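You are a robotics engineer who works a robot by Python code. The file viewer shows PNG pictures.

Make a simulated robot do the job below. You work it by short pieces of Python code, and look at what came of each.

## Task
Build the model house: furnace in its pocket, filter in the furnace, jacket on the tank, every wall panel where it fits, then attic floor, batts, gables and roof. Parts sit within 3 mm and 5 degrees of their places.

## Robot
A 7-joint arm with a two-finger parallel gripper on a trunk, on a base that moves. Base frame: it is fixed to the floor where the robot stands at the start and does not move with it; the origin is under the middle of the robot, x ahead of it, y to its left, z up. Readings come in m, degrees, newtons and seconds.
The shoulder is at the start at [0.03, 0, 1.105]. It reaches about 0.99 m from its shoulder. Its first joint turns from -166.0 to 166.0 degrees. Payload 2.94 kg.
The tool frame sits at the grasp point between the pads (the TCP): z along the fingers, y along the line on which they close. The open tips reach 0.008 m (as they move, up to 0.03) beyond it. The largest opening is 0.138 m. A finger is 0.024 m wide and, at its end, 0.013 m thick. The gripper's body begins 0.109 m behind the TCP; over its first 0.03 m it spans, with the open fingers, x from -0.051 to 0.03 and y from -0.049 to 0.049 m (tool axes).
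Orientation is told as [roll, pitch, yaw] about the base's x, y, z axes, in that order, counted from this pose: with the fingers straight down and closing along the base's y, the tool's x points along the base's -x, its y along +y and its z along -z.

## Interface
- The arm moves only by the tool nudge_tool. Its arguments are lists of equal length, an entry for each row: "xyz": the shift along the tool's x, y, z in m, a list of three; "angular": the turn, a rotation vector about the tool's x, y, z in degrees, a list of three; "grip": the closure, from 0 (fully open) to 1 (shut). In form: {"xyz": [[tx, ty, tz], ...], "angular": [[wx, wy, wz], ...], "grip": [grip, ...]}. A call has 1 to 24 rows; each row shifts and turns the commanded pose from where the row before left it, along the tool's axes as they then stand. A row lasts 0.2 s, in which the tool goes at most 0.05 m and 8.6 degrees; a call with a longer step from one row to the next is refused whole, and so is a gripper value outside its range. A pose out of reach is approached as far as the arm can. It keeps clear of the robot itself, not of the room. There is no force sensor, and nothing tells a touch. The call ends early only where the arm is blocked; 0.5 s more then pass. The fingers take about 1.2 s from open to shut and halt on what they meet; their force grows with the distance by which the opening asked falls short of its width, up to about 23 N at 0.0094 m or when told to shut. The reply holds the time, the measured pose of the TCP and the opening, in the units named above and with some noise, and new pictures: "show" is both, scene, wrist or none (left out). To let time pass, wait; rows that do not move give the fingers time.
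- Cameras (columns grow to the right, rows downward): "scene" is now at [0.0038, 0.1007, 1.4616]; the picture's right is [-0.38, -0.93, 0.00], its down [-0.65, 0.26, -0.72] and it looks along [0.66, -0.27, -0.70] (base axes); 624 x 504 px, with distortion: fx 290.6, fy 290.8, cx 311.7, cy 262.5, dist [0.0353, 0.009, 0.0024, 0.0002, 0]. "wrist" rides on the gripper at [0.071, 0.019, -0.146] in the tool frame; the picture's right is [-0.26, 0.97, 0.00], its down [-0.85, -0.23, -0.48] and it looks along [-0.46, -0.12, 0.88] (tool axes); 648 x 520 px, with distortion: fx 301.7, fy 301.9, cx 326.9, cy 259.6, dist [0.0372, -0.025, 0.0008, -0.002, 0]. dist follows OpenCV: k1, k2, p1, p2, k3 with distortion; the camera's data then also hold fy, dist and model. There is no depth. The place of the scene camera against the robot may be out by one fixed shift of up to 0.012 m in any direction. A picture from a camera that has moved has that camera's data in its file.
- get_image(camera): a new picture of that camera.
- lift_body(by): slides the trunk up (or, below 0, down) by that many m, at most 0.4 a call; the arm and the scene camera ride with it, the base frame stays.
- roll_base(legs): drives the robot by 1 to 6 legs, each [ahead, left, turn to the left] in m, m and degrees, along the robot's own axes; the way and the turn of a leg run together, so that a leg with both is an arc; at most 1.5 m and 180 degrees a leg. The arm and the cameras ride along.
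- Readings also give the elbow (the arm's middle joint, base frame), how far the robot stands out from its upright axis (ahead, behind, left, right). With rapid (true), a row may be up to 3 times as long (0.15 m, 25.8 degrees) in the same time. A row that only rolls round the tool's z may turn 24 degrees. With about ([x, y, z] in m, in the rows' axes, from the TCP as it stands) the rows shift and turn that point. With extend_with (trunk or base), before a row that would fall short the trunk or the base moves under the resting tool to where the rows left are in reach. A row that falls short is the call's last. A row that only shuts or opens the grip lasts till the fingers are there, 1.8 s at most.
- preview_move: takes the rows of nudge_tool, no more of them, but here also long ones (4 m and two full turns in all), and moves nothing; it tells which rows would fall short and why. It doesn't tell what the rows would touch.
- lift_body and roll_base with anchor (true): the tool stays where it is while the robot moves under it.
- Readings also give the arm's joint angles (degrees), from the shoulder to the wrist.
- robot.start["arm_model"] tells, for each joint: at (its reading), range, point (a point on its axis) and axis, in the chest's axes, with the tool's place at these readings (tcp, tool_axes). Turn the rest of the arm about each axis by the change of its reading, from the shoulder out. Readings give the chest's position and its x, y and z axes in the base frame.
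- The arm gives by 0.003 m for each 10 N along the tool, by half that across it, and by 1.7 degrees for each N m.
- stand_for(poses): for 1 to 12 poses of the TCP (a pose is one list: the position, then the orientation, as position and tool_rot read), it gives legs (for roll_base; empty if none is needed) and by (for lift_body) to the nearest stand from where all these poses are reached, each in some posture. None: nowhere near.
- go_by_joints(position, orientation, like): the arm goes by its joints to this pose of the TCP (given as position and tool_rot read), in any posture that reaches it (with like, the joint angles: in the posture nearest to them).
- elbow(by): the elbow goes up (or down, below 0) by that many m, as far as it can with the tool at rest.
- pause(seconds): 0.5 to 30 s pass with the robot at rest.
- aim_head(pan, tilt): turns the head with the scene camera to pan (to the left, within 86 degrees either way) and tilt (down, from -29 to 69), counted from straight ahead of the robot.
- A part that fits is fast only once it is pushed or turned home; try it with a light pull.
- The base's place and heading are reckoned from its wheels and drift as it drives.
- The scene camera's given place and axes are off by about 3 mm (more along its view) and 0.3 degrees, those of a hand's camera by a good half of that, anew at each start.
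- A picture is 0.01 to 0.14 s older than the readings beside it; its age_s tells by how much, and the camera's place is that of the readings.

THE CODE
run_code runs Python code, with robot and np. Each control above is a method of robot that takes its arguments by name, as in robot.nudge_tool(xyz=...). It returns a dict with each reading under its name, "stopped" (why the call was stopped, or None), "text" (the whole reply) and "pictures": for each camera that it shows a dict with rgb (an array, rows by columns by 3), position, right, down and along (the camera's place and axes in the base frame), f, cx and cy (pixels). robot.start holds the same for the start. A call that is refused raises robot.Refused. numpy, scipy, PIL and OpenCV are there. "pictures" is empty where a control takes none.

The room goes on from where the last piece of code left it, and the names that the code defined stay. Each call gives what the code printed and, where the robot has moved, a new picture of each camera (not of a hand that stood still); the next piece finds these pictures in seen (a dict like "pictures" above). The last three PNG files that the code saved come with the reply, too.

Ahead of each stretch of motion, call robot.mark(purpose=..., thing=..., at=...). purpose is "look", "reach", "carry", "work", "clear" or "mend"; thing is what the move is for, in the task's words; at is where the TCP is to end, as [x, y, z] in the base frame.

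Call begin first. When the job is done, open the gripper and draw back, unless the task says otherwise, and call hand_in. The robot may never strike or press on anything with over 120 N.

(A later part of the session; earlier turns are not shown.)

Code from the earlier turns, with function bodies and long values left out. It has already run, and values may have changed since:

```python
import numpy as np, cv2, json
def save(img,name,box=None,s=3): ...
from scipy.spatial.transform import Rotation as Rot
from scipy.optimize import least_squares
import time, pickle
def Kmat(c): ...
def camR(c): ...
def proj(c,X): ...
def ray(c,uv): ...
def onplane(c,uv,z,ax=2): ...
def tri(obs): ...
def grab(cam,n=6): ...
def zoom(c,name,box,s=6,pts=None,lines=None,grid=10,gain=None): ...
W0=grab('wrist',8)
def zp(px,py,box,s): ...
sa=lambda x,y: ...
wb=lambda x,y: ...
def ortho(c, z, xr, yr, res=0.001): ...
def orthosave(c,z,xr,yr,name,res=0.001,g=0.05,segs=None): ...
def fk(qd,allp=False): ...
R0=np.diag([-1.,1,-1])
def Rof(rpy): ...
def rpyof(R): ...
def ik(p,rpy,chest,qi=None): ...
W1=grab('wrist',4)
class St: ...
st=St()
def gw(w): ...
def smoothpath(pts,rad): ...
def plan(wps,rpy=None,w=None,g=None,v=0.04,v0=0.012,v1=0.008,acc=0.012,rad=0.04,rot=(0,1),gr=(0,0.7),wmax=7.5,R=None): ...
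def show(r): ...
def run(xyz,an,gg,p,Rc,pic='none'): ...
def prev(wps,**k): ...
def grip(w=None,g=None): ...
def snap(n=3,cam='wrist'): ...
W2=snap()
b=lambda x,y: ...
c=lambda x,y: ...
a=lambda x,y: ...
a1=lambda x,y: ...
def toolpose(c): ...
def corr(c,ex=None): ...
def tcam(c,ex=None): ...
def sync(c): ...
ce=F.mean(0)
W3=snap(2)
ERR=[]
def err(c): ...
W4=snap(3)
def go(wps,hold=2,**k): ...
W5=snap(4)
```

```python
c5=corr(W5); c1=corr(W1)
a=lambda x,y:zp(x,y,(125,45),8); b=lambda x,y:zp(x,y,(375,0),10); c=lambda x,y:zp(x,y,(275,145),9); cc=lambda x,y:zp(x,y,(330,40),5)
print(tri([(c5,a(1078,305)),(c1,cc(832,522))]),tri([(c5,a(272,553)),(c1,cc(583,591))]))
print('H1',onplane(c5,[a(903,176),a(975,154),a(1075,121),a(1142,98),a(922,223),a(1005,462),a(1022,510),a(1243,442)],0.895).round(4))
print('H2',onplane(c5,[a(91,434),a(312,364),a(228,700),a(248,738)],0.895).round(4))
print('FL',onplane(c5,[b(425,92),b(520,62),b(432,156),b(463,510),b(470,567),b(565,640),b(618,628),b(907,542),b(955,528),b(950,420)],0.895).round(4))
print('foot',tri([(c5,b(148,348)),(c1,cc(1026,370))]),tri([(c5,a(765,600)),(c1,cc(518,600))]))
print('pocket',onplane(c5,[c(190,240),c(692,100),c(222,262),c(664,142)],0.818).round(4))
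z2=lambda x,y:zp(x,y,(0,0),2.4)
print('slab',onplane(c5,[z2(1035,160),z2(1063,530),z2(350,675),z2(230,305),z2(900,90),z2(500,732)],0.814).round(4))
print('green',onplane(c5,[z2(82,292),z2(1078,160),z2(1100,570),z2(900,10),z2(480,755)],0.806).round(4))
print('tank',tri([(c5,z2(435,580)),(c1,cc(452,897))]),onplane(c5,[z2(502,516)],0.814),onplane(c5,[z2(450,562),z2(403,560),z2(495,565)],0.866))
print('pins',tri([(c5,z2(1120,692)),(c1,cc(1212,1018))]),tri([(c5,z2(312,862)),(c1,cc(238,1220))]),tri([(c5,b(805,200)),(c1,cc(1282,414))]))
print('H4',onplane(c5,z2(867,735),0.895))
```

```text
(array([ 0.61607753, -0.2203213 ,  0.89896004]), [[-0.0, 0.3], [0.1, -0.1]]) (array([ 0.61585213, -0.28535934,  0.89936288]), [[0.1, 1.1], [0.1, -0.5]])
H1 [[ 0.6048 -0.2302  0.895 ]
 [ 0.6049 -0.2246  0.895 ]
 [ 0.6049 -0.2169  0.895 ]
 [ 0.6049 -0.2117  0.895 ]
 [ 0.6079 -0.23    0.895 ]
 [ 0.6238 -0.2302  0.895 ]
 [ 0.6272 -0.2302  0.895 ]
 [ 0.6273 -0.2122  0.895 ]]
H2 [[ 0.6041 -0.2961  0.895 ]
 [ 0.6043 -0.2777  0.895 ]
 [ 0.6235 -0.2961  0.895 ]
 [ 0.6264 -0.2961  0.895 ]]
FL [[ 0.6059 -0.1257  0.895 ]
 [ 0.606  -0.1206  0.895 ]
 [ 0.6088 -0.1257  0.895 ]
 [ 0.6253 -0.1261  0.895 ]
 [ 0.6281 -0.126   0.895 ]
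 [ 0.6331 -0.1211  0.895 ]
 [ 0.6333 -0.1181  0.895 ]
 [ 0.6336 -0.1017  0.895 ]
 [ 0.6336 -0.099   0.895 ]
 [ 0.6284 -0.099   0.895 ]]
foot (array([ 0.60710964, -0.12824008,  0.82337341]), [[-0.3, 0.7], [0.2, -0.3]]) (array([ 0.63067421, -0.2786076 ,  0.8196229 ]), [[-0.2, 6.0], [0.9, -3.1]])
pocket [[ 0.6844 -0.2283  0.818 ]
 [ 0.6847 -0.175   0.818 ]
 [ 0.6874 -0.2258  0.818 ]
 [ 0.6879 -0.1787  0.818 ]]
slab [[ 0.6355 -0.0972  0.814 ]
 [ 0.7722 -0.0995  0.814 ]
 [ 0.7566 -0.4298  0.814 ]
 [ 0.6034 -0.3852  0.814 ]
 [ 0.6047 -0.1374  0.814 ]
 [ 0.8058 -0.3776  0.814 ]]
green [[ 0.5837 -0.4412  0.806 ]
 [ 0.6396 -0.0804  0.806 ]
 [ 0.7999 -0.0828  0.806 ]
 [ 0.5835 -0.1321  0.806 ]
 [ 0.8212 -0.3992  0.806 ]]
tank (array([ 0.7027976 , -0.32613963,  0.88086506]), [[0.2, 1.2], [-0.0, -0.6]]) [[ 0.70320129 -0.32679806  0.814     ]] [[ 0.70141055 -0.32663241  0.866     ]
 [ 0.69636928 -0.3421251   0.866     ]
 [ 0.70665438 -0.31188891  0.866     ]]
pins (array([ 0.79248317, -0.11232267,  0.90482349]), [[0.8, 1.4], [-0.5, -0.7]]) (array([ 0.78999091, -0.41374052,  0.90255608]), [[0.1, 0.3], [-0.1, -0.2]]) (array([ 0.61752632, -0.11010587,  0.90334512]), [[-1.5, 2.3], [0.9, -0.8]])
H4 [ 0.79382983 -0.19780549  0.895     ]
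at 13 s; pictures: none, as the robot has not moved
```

```python
from scipy.ndimage import map_coordinates, gaussian_filter, gaussian_filter1d
from scipy.spatial import ConvexHull
def boxV(x0,x1,y0,y1,z0,z1): return np.array([[x,y,z] for x in(x0,x1) for y in(y0,y1) for z in(z0,z1)],float)
def prismE(poly,z0,z1,top=True,bot=True,vert=True):
    poly=np.array(poly,float); n=len(poly); T=np.c_[poly,np.full(n,z1)]; B=np.c_[poly,np.full(n,z0)]; E=[]
    if top: E.append(np.stack([T,np.roll(T,-1,0)],1))
    if bot: E.append(np.stack([B,np.roll(B,-1,0)],1))
    if vert: E.append(np.stack([B,T],1))
    return np.concatenate(E)
def rect(x0,x1,y0,y1): return [(x0,y0),(x1,y0),(x1,y1),(x0,y1)]
def boxE(x0,x1,y0,y1,z0,z1,**k): return prismE(rect(x0,x1,y0,y1),z0,z1,**k)
def circ(x,y,r,n=24): t=np.arange(n)*2*np.pi/n; return np.c_[x+r*np.cos(t),y+r*np.sin(t)]
def cylV(x,y,r,z0,z1): p=circ(x,y,r,12); return np.r_[np.c_[p,np.full(12,z0)],np.c_[p,np.full(12,z1)]]
def xf(M,t,rpy):
    R=Rot.from_euler('xyz',rpy,degrees=True).as_matrix() if np.shape(rpy)==(3,) else rpy
    return (M[0]@R.T+t,[v@R.T+t for v in M[1]])
def cat(*Ms): return (np.concatenate([m[0] for m in Ms if len(m[0])]),sum([list(m[1]) for m in Ms],[]))
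def occl(o,X,solids,shr=0.0003):
    D=X-o; hid=np.zeros(len(X),bool)
    for V in solids:
        eq=ConvexHull(V).equations; A=eq[:,:3]; b=eq[:,3]+shr
        num=-(A@o+b); den=D@A.T
        with np.errstate(divide='ignore',invalid='ignore'): t=num/den
        t0=np.where(den<0,t,-np.inf).max(1); t1=np.where(den>0,t,np.inf).min(1)
        hid|=(t0<t1)&(t0<1.0)&(t1>0)
    return hid
BODY=np.array([(0,520),(0,510),(30,480),(60,462),(170,440),(178,428),(450,383),(465,390),(590,375),(648,395),(648,520)])
def gripmask(c,w):
    # fingers as rough solids in the tool frame
    m=np.zeros(c['rgb'].shape[:2],np.uint8); cv2.fillPoly(m,[BODY],1); tc=tcam(c)
    zt=tipz(w)
    for s in(-1,1):
        for V in (boxV(-.013,.013,s*(w/2-.001),s*(w/2+.016),zt-.035,zt+.001),boxV(-.014,.014,s*(w/2-.001),s*(w/2+.024),zt-.088,zt-.026),
                  np.r_[boxV(-.014,.014,s*(w/2),s*(w/2+.024),zt-.085,zt-.075),boxV(-.014,.014,s*.018,s*.046,-.112,-.108)]):
            cv2.fillConvexPoly(m,cv2.convexHull(proj(tc,V).astype(np.int32)),1)
    return cv2.dilate(m,np.ones((5,5),np.uint8))
def tipz(w): return 0.030-0.022*(max(w,0)/0.138)**2.6
def finde(c,M,rad,step=2.5,minc=5,mask=None,extra=(),sel=None):
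    E,S=M; o=np.array(c['position']); al=np.array(c['along'])
    ok=((E-o)@al>0.02).all(1); uv=proj(c,E); L=np.linalg.norm(uv[:,1]-uv[:,0],axis=1)
    I=[];T=[]
    for i in np.where(ok&(L>2.5)&(L<3000))[0]:
        if sel is not None and not sel[i]: continue
        n=max(1,int((L[i]-2)/step)); I+=[i]*n; T+=list((1.5+(np.arange(n)+.5)/n*(L[i]-3))/L[i]) if L[i]>4 else [0.5]*n
    I=np.array(I,int);T=np.array(T); X=E[I,0]+(E[I,1]-E[I,0])*T[:,None]
    u=proj(c,X); u2=proj(c,X+(E[I,1]-E[I,0])*1e-3); tg=u2-u; tg/=np.linalg.norm(tg,axis=1)[:,None]; nr=np.c_[-tg[:,1],tg[:,0]]
    H,W=c['rgb'].shape[:2]; Y=(X-o)@camR(c).T
    k=(u[:,0]>3)&(u[:,0]<W-4)&(u[:,1]>3)&(u[:,1]<H-4)&(np.hypot(Y[:,0],Y[:,1])/Y[:,2]<1.6)
    I,T,X,u,tg,nr=[v[k] for v in (I,T,X,u,tg,nr)]
    k=~occl(o,X,list(S)+list(extra))
    if mask is not None: k&=mask[u[:,1].round().astype(int),u[:,0].round().astype(int)]==0
    I,T,X,u,tg,nr=[v[k] for v in (I,T,X,u,tg,nr)]
    if len(I)==0: return I,T,u,nr,T
    ss=np.arange(-rad-2,rad+2.01,0.25); img=c['rgb'].astype(np.float32)
    pr=0
    for dt in(-1,0,1):
        Q=(u[:,None]+nr[:,None]*ss[None,:,None]+dt*tg[:,None]).astype(np.float32)
        pr=pr+cv2.remap(img,Q[...,0],Q[...,1],cv2.INTER_CUBIC,borderMode=cv2.BORDER_REPLICATE)/3
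    G=np.linalg.norm(gaussian_filter1d(pr,2.0,axis=1,order=1),axis=2)*4/np.sqrt(3)
    pk=np.zeros_like(G,bool); pk[:,1:-1]=(G[:,1:-1]>=G[:,:-2])&(G[:,1:-1]>G[:,2:]); pk&=np.abs(ss)[None]<=rad
    sc=np.where(pk,np.sqrt(G)*np.exp(-0.5*(ss/(rad*0.7))**2)[None]*(G>minc),0); j=np.clip(sc.argmax(1),1,len(ss)-2); ii=np.arange(len(I)); k=sc[ii,j]>0
    g0,g1,g2=G[ii,j-1],G[ii,j],G[ii,j+1]; d=ss[j]+0.25*np.clip(0.5*(g0-g2)/(g0-2*g1+g2-1e-9),-1,1)
    return I[k],T[k],(u+nr*d[:,None])[k],nr[k],np.clip(g1[k]/15,0.3,1)
def adj(c,d):
    e=dict(c); e['position']=c['position']+d[:3]; e['right'],e['down'],e['along']=camR(c)@Rot.from_rotvec(d[3:]).as_matrix().T; return e
def fit(model,par,free,views,rads=(3,2,1.5),prior={},camsig=None,minc=5,step=2.5,verbose=True):
    # views: list of dict(c=,mask=,extra=,fn=optional model,sig=optional)
    par=dict(par); p00=dict(par); nv=len(views); dc=np.zeros((nv,6)); nf=len(free)
    sg=[v.get('sig',camsig) for v in views]; fv=[i for i in range(nv) if sg[i] is not None]
    sc=np.array([1.0 if k.startswith(('yaw','rol','pit')) else 0.001 for k in free])
    def un(x):
        q=dict(par); q.update({k:x[i]*sc[i] for i,k in enumerate(free)}); d=np.zeros((nv,6)); d[fv]=x[nf:].reshape(-1,6)*[1e-3,1e-3,1e-3,3e-3,3e-3,3e-3]; return q,d
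    x=np.r_[[par[k] for k in free]/sc if nf else [],np.zeros(6*len(fv))]
    def mods(q):
        ca={}; out=[]
        for v in views:
            f=v.get('fn',model)
            if f not in ca: ca[f]=f(q)
            out.append(ca[f])
        return out
    for rad in rads:
        q,d=un(x); Ms=mods(q)
        ob=[finde(adj(v['c'],d[i]),Ms[i],rad,step,minc,v.get('mask'),v.get('extra',()),v.get('sel')) for i,v in enumerate(views)]
        def res(x,split=False):
            q,d=un(x); Ms=mods(q); r=[]
            for i,v in enumerate(views):
                I,T,u,nr,w=ob[i]; E=Ms[i][0]; X=E[I,0]+(E[I,1]-E[I,0])*T[:,None]
                e=((proj(adj(v['c'],d[i]),X)-u)*nr).sum(1)
                if split: r.append(e)
                else: r.append(np.sign(e)*np.sqrt(np.log1p((e/0.5)**2))*w*v.get('w',1)*0.6)
            if split: return r
            for i in fv: r.append(np.r_[d[i,:3]/sg[i][0],d[i,3:]/np.radians(sg[i][1])])
            r.append(np.array([(q[k]-p00[k])/prior.get(k,5*sc[j]) for j,k in enumerate(free)]))
            return np.concatenate(r)
        s=least_squares(res,x,diff_step=None,x_scale=1.0,jac=lambda x:numjac(res,x),max_nfev=15); x=s.x
    q,d=un(x); rs=res(x,True); sd=np.sqrt(np.diag(np.linalg.inv(s.jac.T@s.jac)))
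    if verbose:
        print('  '.join('%s=%.4f(%.1f)'%(k,q[k],sd[i]) if sc[i]<1 else '%s=%.2f(%.2f)'%(k,q[k],sd[i]) for i,k in enumerate(free)))
        for i in range(nv): print(' view',i,'n',len(rs[i]),'mad %.2f'%np.median(np.abs(rs[i])) if len(rs[i]) else '',*( [(d[i,:3]*1000).round(1),np.degrees(d[i,3:]).round(2)] if i in fv else []))
    return q,[adj(v['c'],d[i]) for i,v in enumerate(views)],ob
def numjac(f,x,h=0.01):
    f0=f(x); J=np.zeros((len(f0),len(x)))
    for i in range(len(x)):
        y=x.copy(); y[i]+=h; J[:,i]=(f(y)-f0)/h
    return J
def overlay(c,M,name,box=None,s=None,ob=None,extra=(),mask=None,gain=None,hidden=False):
    E,S=M; o=np.array(c['position']); t=np.linspace(0,1,25)
    E=E[((E-o)@np.array(c['along'])>0.02).all(1)]
    X=E[:,0,None]+(E[:,1]-E[:,0])[:,None]*t[None,:,None]; hid=occl(o,X.reshape(-1,3),list(S)+list(extra)).reshape(X.shape[:2]); uv=proj(c,X)
    Y=(X-o)@camR(c).T; hid|=np.hypot(Y[...,0],Y[...,1])/Y[...,2]>1.7
    if hidden: hid[:]=False
    if box is None: f=uv[~hid]; box=(max(f[:,0].min()-15,0),max(f[:,1].min()-15,0),min(f[:,0].max()+15,648),min(f[:,1].max()+15,520))
    box=[int(v) for v in box]
    if s is None: s=max(2,min(10,int(min(1500/(box[2]-box[0]),1200/(box[3]-box[1])))))
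    lines=[[uv[i,j],uv[i,j+1]] for i in range(len(E)) for j in range(24) if not(hid[i,j] or hid[i,j+1])]
    zoom(c,name,box,s,lines=lines,grid=10 if s>4 else 50,gain=gain)
def houseM(q,local=False):
    h=q['P']/2; g=q['G']/2; l=q['lip']; wb_=q['web']/2; z0=q['zs']; z1=q['zt']; E=[];S=[]
    for k,sx in (('y1',-1),('y2',-1),('y3',1),('y4',1)):
        x=sx*q['ax']; y=q[k]
        poly=[(-h,-wb_-l),(-g,-wb_-l),(-g,-wb_),(g,-wb_),(g,-wb_-l),(h,-wb_-l),(h,wb_+l),(g,wb_+l),(g,wb_),(-g,wb_),(-g,wb_+l),(-h,wb_+l)]
        E.append(prismE(np.array(poly)+[x,y],z0,z1,bot=False))
        S+=[boxV(x-h,x+h,y-wb_,y+wb_,z0,z1),boxV(x-h,x-g,y-wb_-l,y+wb_+l,z0,z1),boxV(x+g,x+h,y-wb_-l,y+wb_+l,z0,z1)]
    for sx in(-1,1):
        for sy in(-1,1):
            poly=np.array([(h,h),(-h-l,h),(-h-l,g),(-h,g),(-h,-g),(-h-l,-g),(-h-l,-h),(-h,-h),(-h,-h-l),(-g,-h-l),(-g,-h),(g,-h),(g,-h-l),(h,-h-l)])
            ce=np.array([sx*q['ax'],sy*q['ay']]); E.append(prismE(poly*[sx,sy]+ce,z0,z1,bot=False))
            for b_ in [(-h,h,-h,h),(-h-l,h,g,h),(-h-l,h,-h,-g),(-h,-g,-h-l,h),(g,h,-h-l,h)]:
                S.append(boxV(ce[0]+sx*b_[0],ce[0]+sx*b_[1],ce[1]+sy*b_[2],ce[1]+sy*b_[3],z0,z1))
            S.append(cylV(ce[0],ce[1],0.0035,z1,z1+0.009))
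    E.append(boxE(-q['sx'],q['sx'],-q['sy'],q['sy'],q['zg'],z0,bot=False,vert=False)); S.append(boxV(-q['sx'],q['sx'],-q['sy'],q['sy'],q['zg'],z0))
    E.append(boxE(-q['gx'],q['gx'],-q['gy'],q['gy'],0.8,q['zg'],bot=False,vert=False)); S.append(boxV(-q['gx'],q['gx'],-q['gy'],q['gy'],0.79,q['zg']))
    S.append(cylV(q['tx'],q['ty'],0.0145,z0,0.868))
    M=(np.concatenate(E),S)
    return M if local else xf(M,[q['x'],q['y'],0],[0,0,q['yaw']])
HP=dict(x=0.7045,y=-0.2615,yaw=-0.3,P=0.022,G=0.016,lip=0.005,web=0.008,zs=0.816,zt=0.896,ax=0.0885,ay=0.151,y1=0.041,y2=-0.0245,y3=0.064,y4=-0.0645,sx=0.101,sy=0.164,gx=0.121,gy=0.18,zg=0.806,tx=-0.002,ty=-0.065)
def V(c,w=None,held=None,**k):
    cc_=corr(c); w=c['read'][2] if w is None else w; m=gripmask(c,w)
    if held is not None:
        for s_ in held: cv2.fillConvexPoly(m,cv2.convexHull(proj(tcam(c),s_).astype(np.int32)),1)
        m=cv2.dilate(m,np.ones((3,3),np.uint8))
    return dict(c=cc_,mask=m,**k)
v5=V(W5,held=[boxV(-.017,.017,-.023,.023,0.002,0.052)]); v1=V(W1,0.138)
t=time.time()
HP,cs,ob=fit(houseM,HP,['x','y','yaw','zs','zt','ax','ay','y1','y2','y3','y4','sx','sy','gx','gy','zg'],[v5,dict(v1,sig=(0.0006,0.08))],rads=(3,2,1.5))
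HP,cs,ob=fit(houseM,HP,['x','y','yaw','zs','zt','ax','ay','y1','y2','y3','y4','sx','sy','gx','gy','zg','P','G','lip','web'],[v5,dict(v1,sig=(0.0006,0.08))],rads=(1.5,1.2))
print(time.time()-t)
overlay(cs[0],houseM(HP),'a.png',(0,0,500,380),3)
overlay(cs[1],houseM(HP),'b.png',(330,80,600,300),5)
```

```text
x=0.7032(0.1)  y=-0.2619(0.1)  yaw=-0.63(0.01)  zs=0.8171(0.4)  zt=0.8977(0.3)  ax=0.0875(0.1)  ay=0.1501(0.2)  y1=0.0402(0.1)  y2=-0.0248(0.1)  y3=0.0652(0.1)  y4=-0.0649(0.3)  sx=0.1000(0.1)  sy=0.1630(0.2)  gx=0.1187(0.2)  gy=0.1820(0.3)  zg=0.8012(0.7)
 view 0 n 1717 mad 0.17
 view 1 n 835 mad 0.15 [-0.8 -0.4  0.3] [-0.04  0.09 -0.06]
x=0.7031(0.1)  y=-0.2617(0.2)  yaw=-0.63(0.01)  zs=0.8176(0.6)  zt=0.8980(0.4)  ax=0.0873(0.2)  ay=0.1499(0.3)  y1=0.0402(0.1)  y2=-0.0248(0.1)  y3=0.0651(0.2)  y4=-0.0648(0.3)  sx=0.0998(0.2)  sy=0.1627(0.3)  gx=0.1185(0.2)  gy=0.1818(0.4)  zg=0.8014(0.8)  P=0.0218(0.1)  G=0.0161(0.1)  lip=0.0051(0.1)  web=0.0078(0.1)
 view 0 n 1678 mad 0.16
 view 1 n 773 mad 0.13 [-0.6 -0.2  0.1] [-0.03  0.09 -0.07]
6.483418703079224
at 13 s; pictures: a.png, b.png
```

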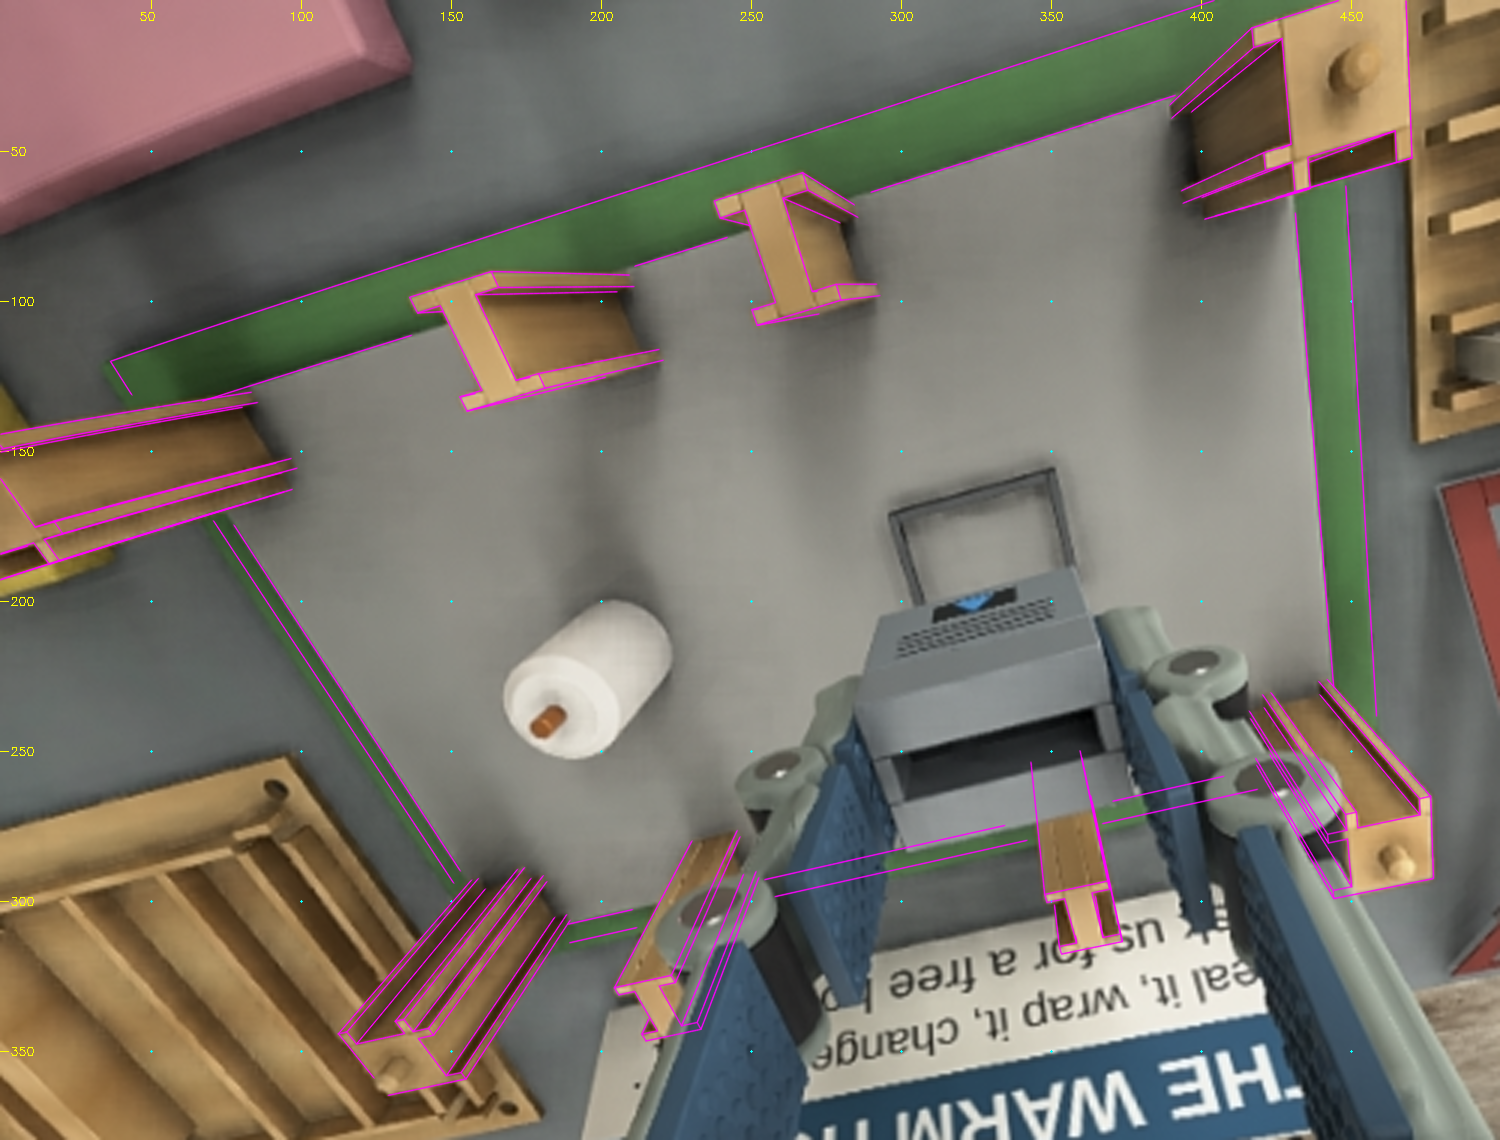

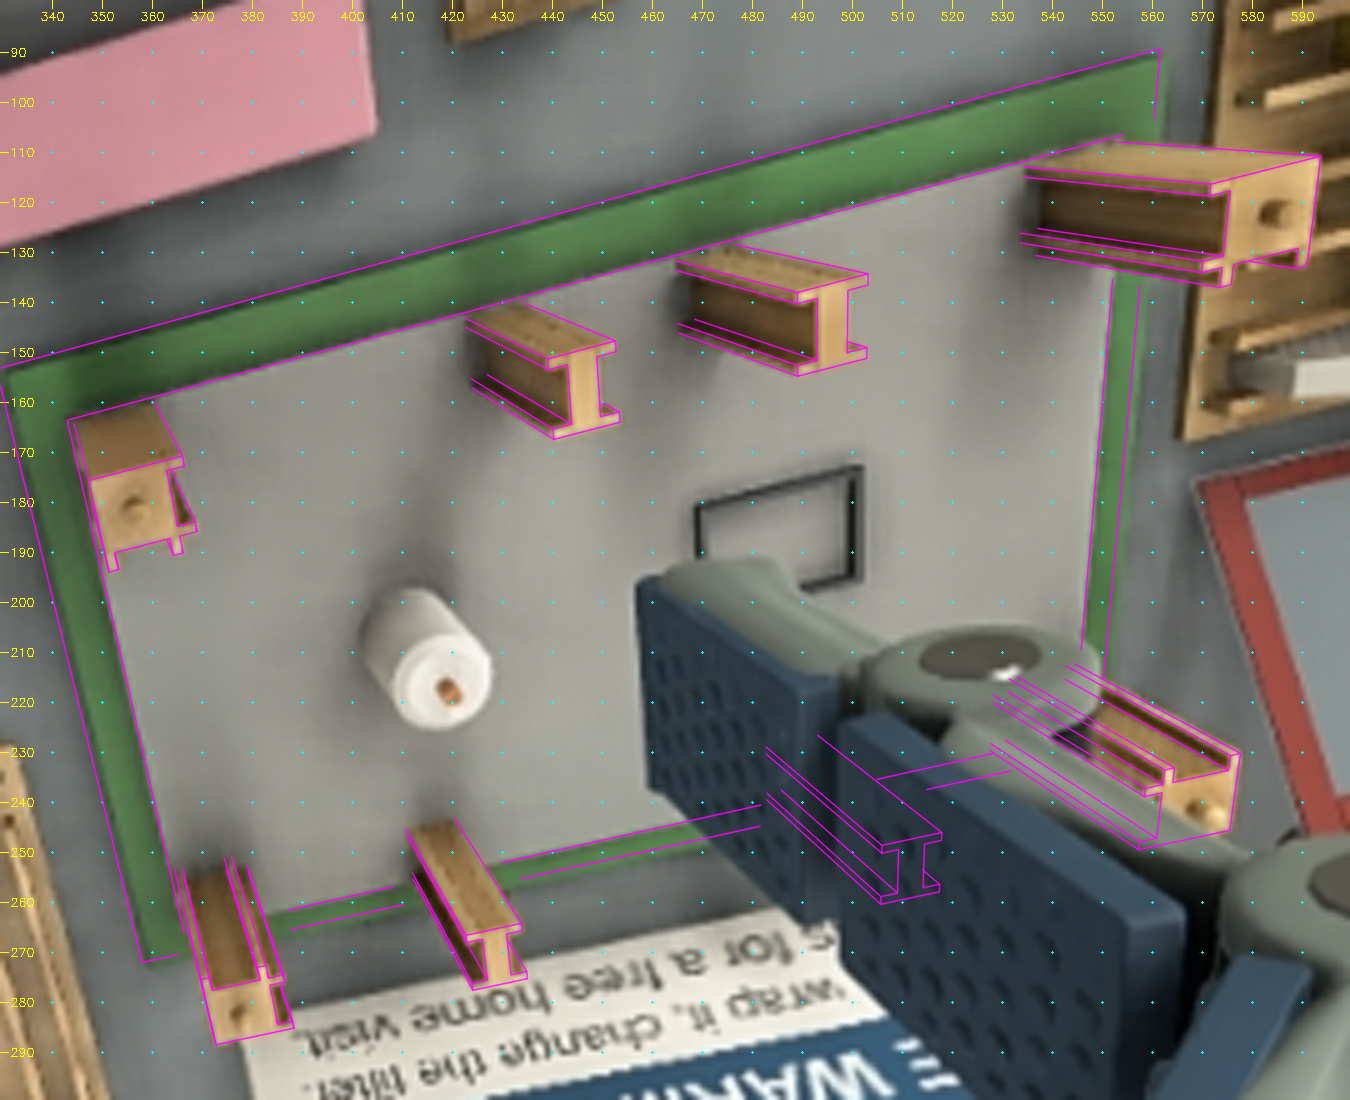

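```python
HP.update(zg=0.807,gx=0.120,gy=0.180,ax=0.0875,ay=0.150,y1=0.040,y2=-0.025,y3=0.065,y4=-0.065,P=0.022,G=0.016,lip=0.005,web=0.008)
HP,cs,ob=fit(houseM,HP,['x','y','yaw','zs','zt','sx','sy','gx','gy','zg'],[v5,dict(v1,sig=(0.0006,0.08))],rads=(2,1.5,1.2),prior={'zg':0.0005})
def pocketM(q):
    a_,b_,t=q['a'],q['b'],q['t']; z0,z1=HP['zs'],q['z1']
    E=np.concatenate([boxE(-a_,a_,-b_,b_,z0,z1,vert=False),boxE(-a_-t,a_+t,-b_-t,b_+t,z0,z1,vert=False)])
    S=[boxV(-a_-t,-a_,-b_-t,b_+t,z0,z1),boxV(a_,a_+t,-b_-t,b_+t,z0,z1),boxV(-a_,a_,-b_-t,-b_,z0,z1),boxV(-a_,a_,b_,b_+t,z0,z1)]
    return xf((E,S),[q['x'],q['y'],0],[0,0,HP['yaw']])
d0=np.zeros(6)
PK=dict(x=0.7045,y=-0.2018,a=0.017,b=0.0235,t=0.003,z1=0.8215)
_,c0s,_=fit(houseM,HP,[],[dict(V(W0,0.138),sig=(0.005,0.3))],rads=(3,2,1.5))
v0=dict(V(W0,0.138),c=c0s[0])
PK,cs2,ob=fit(pocketM,PK,['x','y','a','b','t','z1'],[v5,dict(v1,c=cs[1],w=0.5),dict(v0,w=0.5)],rads=(1.5,1,1),step=1.5)
overlay(cs2[0],pocketM(PK),'a.png')
def furnL(q):
    a_,b_,H=q['a'],q['b'],q['H']; sa,sb=q['sa'],q['sb']
    E=np.concatenate([boxE(-a_,a_,-b_,b_,0,H),boxE(-sa,sa,-sb,sb,0,H,bot=False,vert=False)])
    return (E,[boxV(-a_,a_,-b_,b_,0,H)])
def furnW(q): return xf(furnL(q),[q['x'],q['y'],q['z']],[0,0,q['yaw']])
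FU=dict(a=0.016,b=0.0225,H=0.048,sa=0.005,sb=0.019,x=ce[0],y=ce[1],z=0.80,yaw=-13.4)
FU,cs3,ob=fit(furnW,FU,['a','b','H','sa','sb','x','y','z','yaw'],[V(W2),dict(c=corr(W3),sig=(0.0005,0.05))],rads=(3,2,1.5),minc=2.5)
overlay(cs3[1],furnW(FU),'b.png')
# held pose: object frame (x fwd,y left,z up at yaw 0) expressed with the tool's level frame
def lev(c):
    d=tcam(c); d['position']=R0@d['position']; d['right'],d['down'],d['along']=camR(d)@R0.T; return d
def heldfn(L): return lambda q: xf(L(q),[q['hx'],q['hy'],q['hz']],[q['rolh'],q['pith'],q['yawh']])
FH=dict(FU,hx=0,hy=0,hz=-0.051,rolh=0,pith=0,yawh=0); fn=heldfn(furnL)
FH,cs4,ob=fit(fn,FH,['hx','hy','hz','rolh','pith','yawh'],[dict(c=lev(W5))],rads=(3,2,1.5),minc=2.5,prior=dict(rolh=1,pith=2,yawh=1))
overlay(cs4[0],fn(FH),'c.png')
```

```text
x=0.7032(0.0)  y=-0.2618(0.0)  yaw=-0.64(0.01)  zs=0.8174(0.3)  zt=0.8977(0.1)  sx=0.1000(0.1)  sy=0.1628(0.1)  gx=0.1195(0.2)  gy=0.1803(0.2)  zg=0.8068(0.4)
 view 0 n 1616 mad 0.19
 view 1 n 811 mad 0.16 [-0.8 -0.4 -0. ] [-0.02  0.08 -0.06]

 view 0 n 951 mad 0.26 [-0.7 -2.5 -0.5] [ 0.08 -0.01  0.05]
x=0.7043(0.5)  y=-0.2019(0.1)  a=0.0172(0.5)  b=0.0232(0.1)  t=0.0033(0.2)  z1=0.8242(0.7)
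 view 0 n 213 mad 0.16
 view 1 n 73 mad 0.21
 view 2 n 134 mad 0.26
a=0.0162(0.2)  b=0.0227(0.3)  H=0.0456(0.8)  sa=0.0049(0.1)  sb=0.0192(0.3)  x=0.5936(0.9)  y=-0.7750(0.7)  z=0.8016(2.5)  yaw=-13.70(0.21)
 view 0 n 167 mad 0.13
 view 1 n 208 mad 0.13 [ 0.  -0.5  0.2] [-0.01  0.   -0.01]
hx=-0.0009(0.2)  hy=0.0000(0.3)  hz=-0.0482(0.4)  rolh=0.57(0.44)  pith=1.52(0.25)  yawh=0.50(0.30)
 view 0 n 215 mad 0.24
at 13 s; pictures: a.png, b.png, c.png
```

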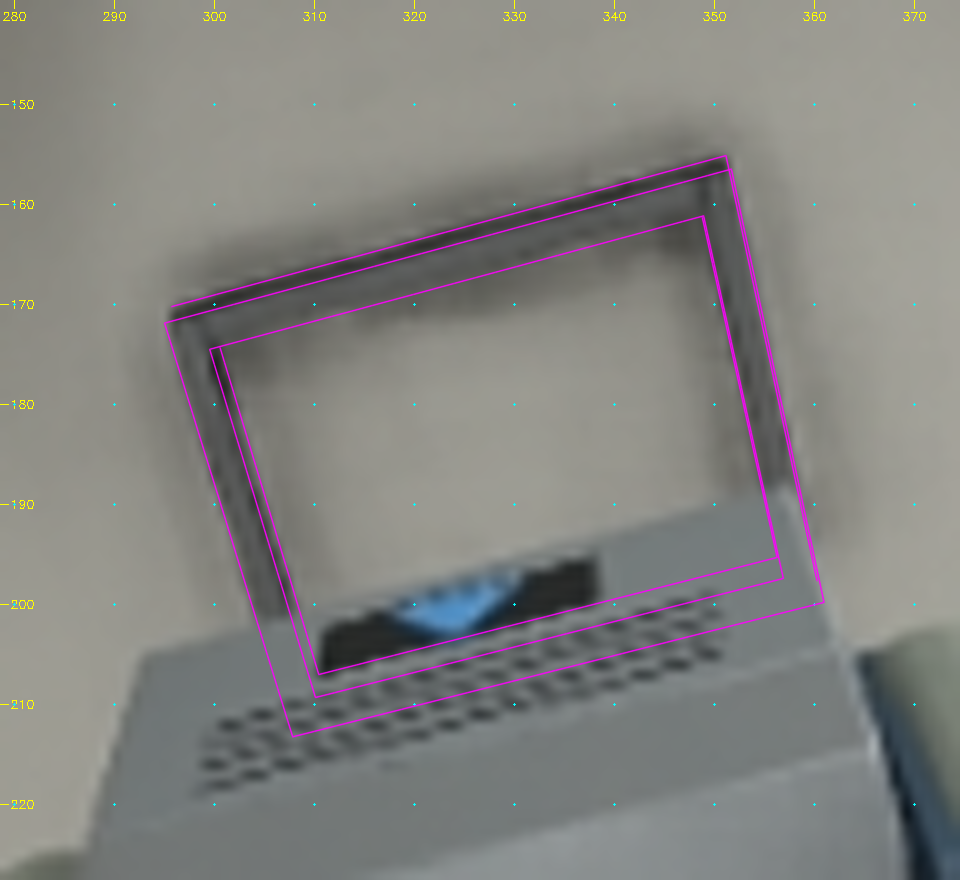

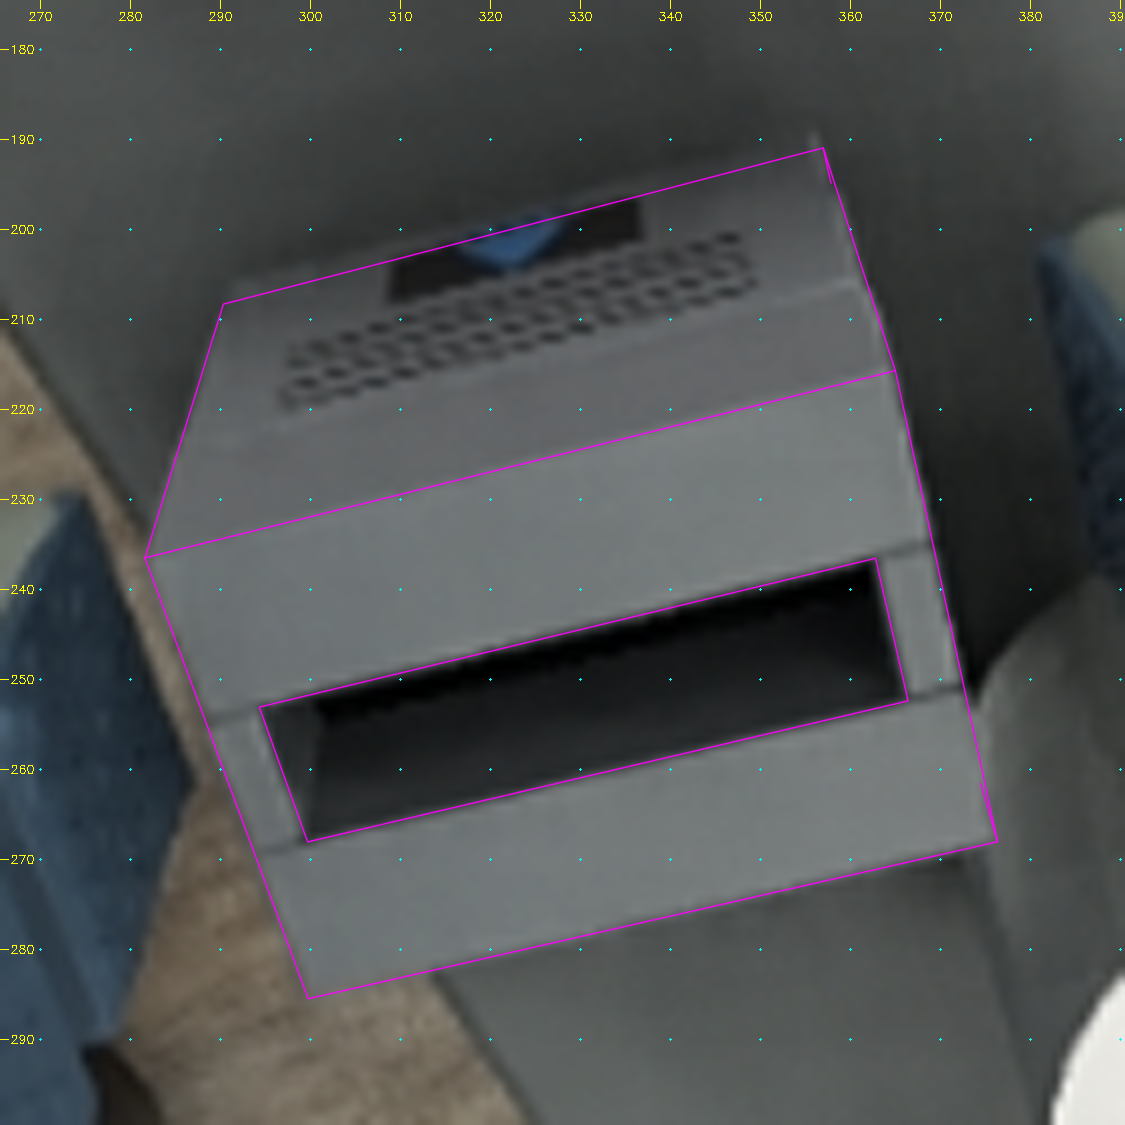

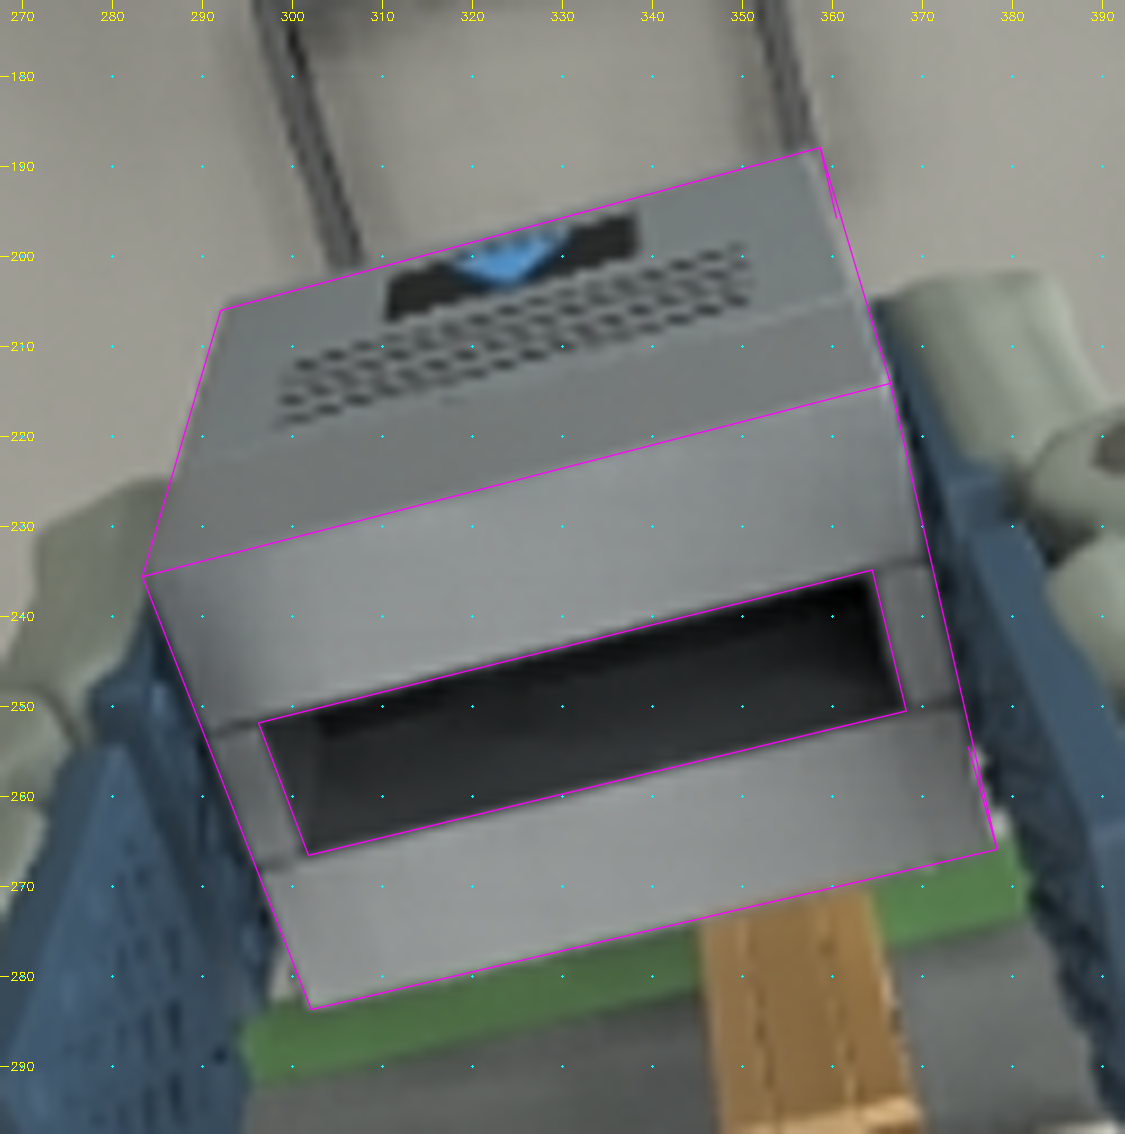

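```python
q=dict(FU,hx=-0.0005,hy=0,hz=-0.052,rolh=0,pith=0,yawh=0.3,H=0.05,z=0.798)
q,cs4,ob=fit(furnW,q,['a','b','H','sa','sb','x','y','z','yaw','hx','hy','hz','rolh','pith','yawh'],[V(W2),dict(c=corr(W3),sig=(0.0005,0.05)),dict(c=lev(W5),fn=fn)],rads=(1.5,1.2,1),minc=1.5,prior=dict(rolh=0.2,pith=0.3,yawh=0.4,b=0.0005))
FH=q
overlay(cs4[2],fn(FH),'c.png'); overlay(cs4[1],furnW(FH),'b.png')
def Rz(a): return Rot.from_euler('z',a,degrees=True).as_matrix()
def tooltarget(objp,objyaw,h,tilt=True):
    Rh=Rot.from_euler('xyz',[h['rolh'] if tilt else 0,h['pith'] if tilt else 0,h['yawh']],degrees=True).as_matrix()
    Rl=Rz(objyaw)@Rh.T
    return np.array(objp)-Rl@np.array([h['hx'],h['hy'],h['hz']]),Rl@R0
p,R=tooltarget([PK['x'],PK['y'],PK['z1']+0.005],HP['yaw'],FH,False); print(p,rpyof(R))
```

```text
a=0.0161(0.2)  b=0.0226(0.2)  H=0.0498(0.7)  sa=0.0049(0.1)  sb=0.0191(0.2)  x=0.5932(0.7)  y=-0.7748(0.5)  z=0.7982(2.1)  yaw=-13.69(0.21)  hx=-0.0000(0.7)  hy=-0.0005(0.2)  hz=-0.0523(1.9)  rolh=-0.03(0.18)  pith=0.22(0.21)  yawh=0.18(0.21)
 view 0 n 165 mad 0.11
 view 1 n 212 mad 0.13 [ 0.  -0.5  0.2] [-0.02 -0.   -0.01]
 view 2 n 214 mad 0.17
[ 0.7043504  -0.20140402  0.88154056] [ 0.          0.         -0.81412725]
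at 13 s; pictures: c.png, b.png
```

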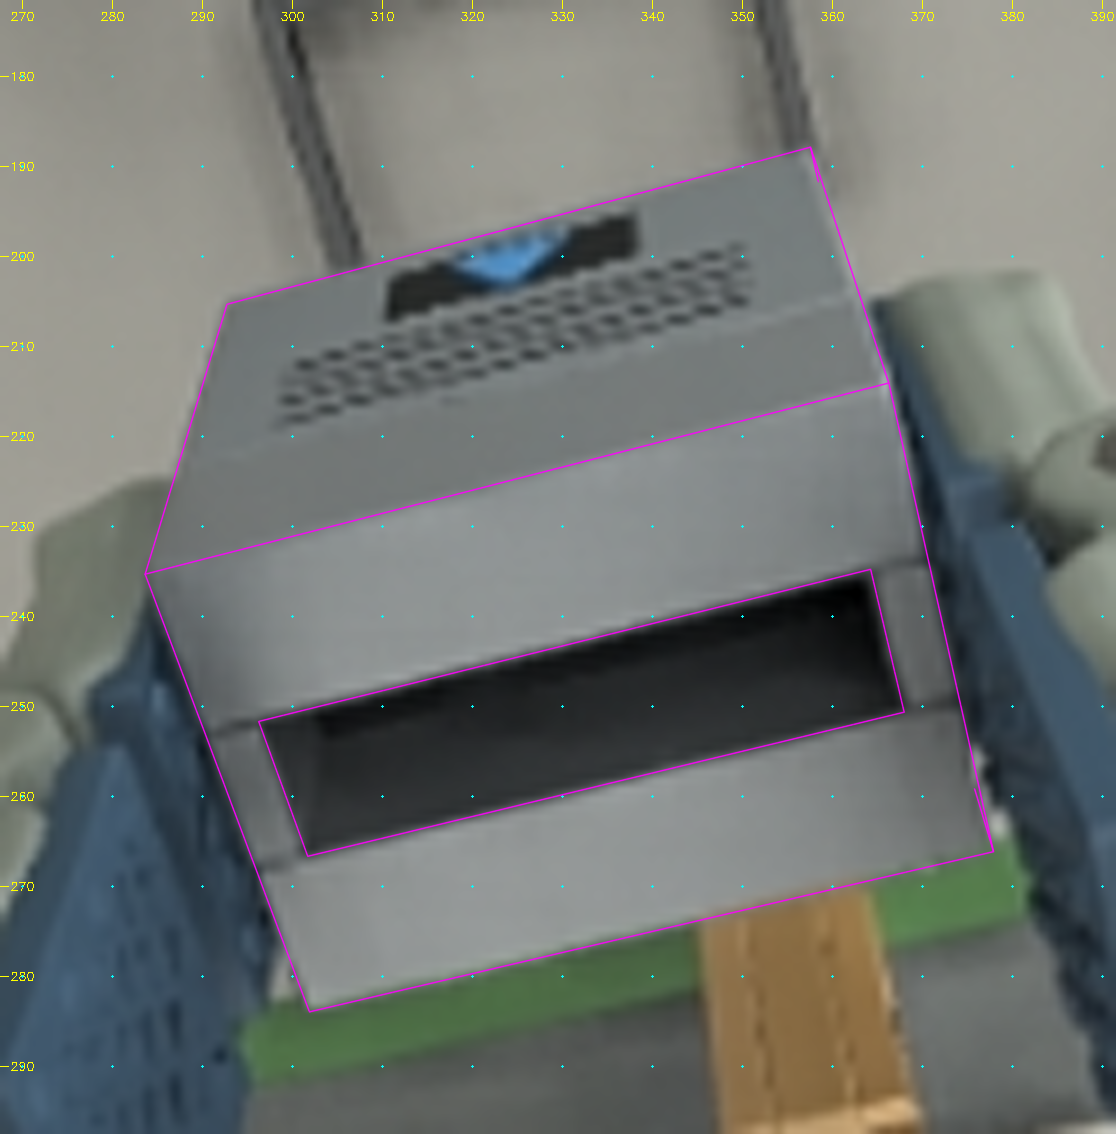

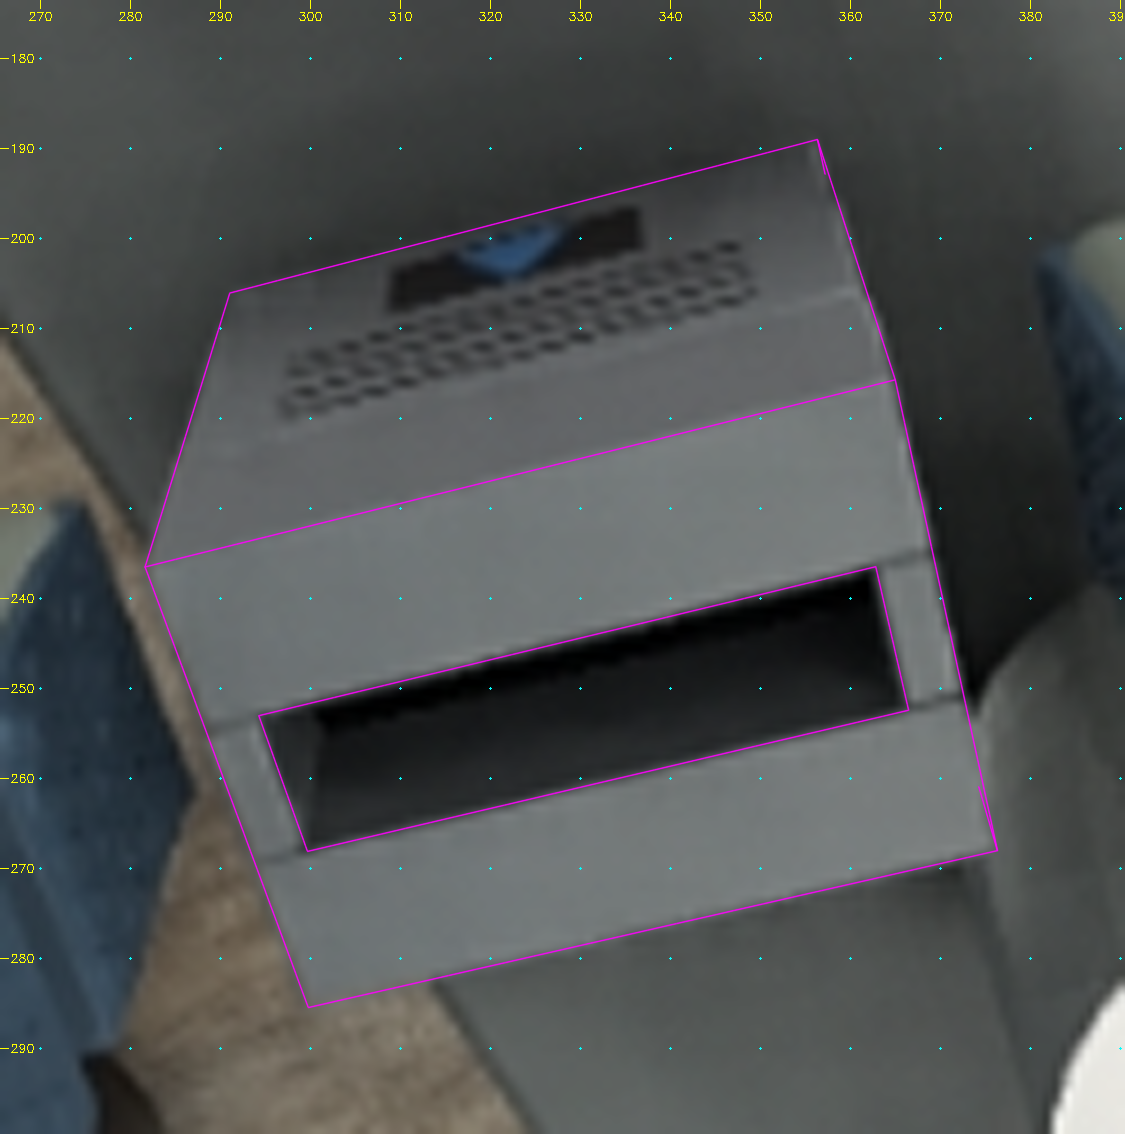

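```python
def bias(c):
    p,R=toolpose(c); return p-c['cmd'][0], R@c['cmd'][1].T
def aim(p,R,c):
    e,dR=bias(c); return np.array(p)-e, dR.T@R
pc,Rc=aim(p,R,W5)
go([pc],R=Rc,v=0.022,v0=0.008,v1=0.004,acc=0.008,rot=(0,0.6),hold=3)
W6=snap(4); err(W6)
hs=[boxV(-.017,.017,-.023,.023,0.002,0.0525)]
v6=V(W6,held=hs)
_,cs,_=fit(houseM,HP,[],[dict(v6,sig=(0.002,0.2))],rads=(3,2,1.2))
q,cs2,ob=fit(pocketM,PK,['x','y'],[v6],rads=(2,1.2),step=1.5)
overlay(v6['c'],pocketM(q),'a.png',(275,165,385,250))
zoom(W6,'b.png',(275,165,385,250),10)
```

```text
rows 9
t 15.1 pos [0.7054, -0.1996, 0.882] rot [0.0, -0.1, -0.6] w 0.045 stop None | cmd [ 0.7048 -0.2008  0.8823] [-0.02  0.14 -0.62] q [-21.6, 34.9, -17.0, 102.7, 13.9, 44.3, -1.8] chest [0.1838, -0.2732, 1.1044]
tool [ 0.7049 -0.2007  0.8827] [ 0.1  -0.13 -0.65] err mm [0.1 0.1 0.4] deg [ 0.12 -0.27 -0.03]

 view 0 n 2001 mad 0.20 [-0.7 -0.5 -0.9] [-0.07  0.09 -0.03]
x=0.7040(0.1)  y=-0.2011(0.1)
 view 0 n 110 mad 0.15
at 15 s; pictures: scene, wrist, a.png, b.png
```

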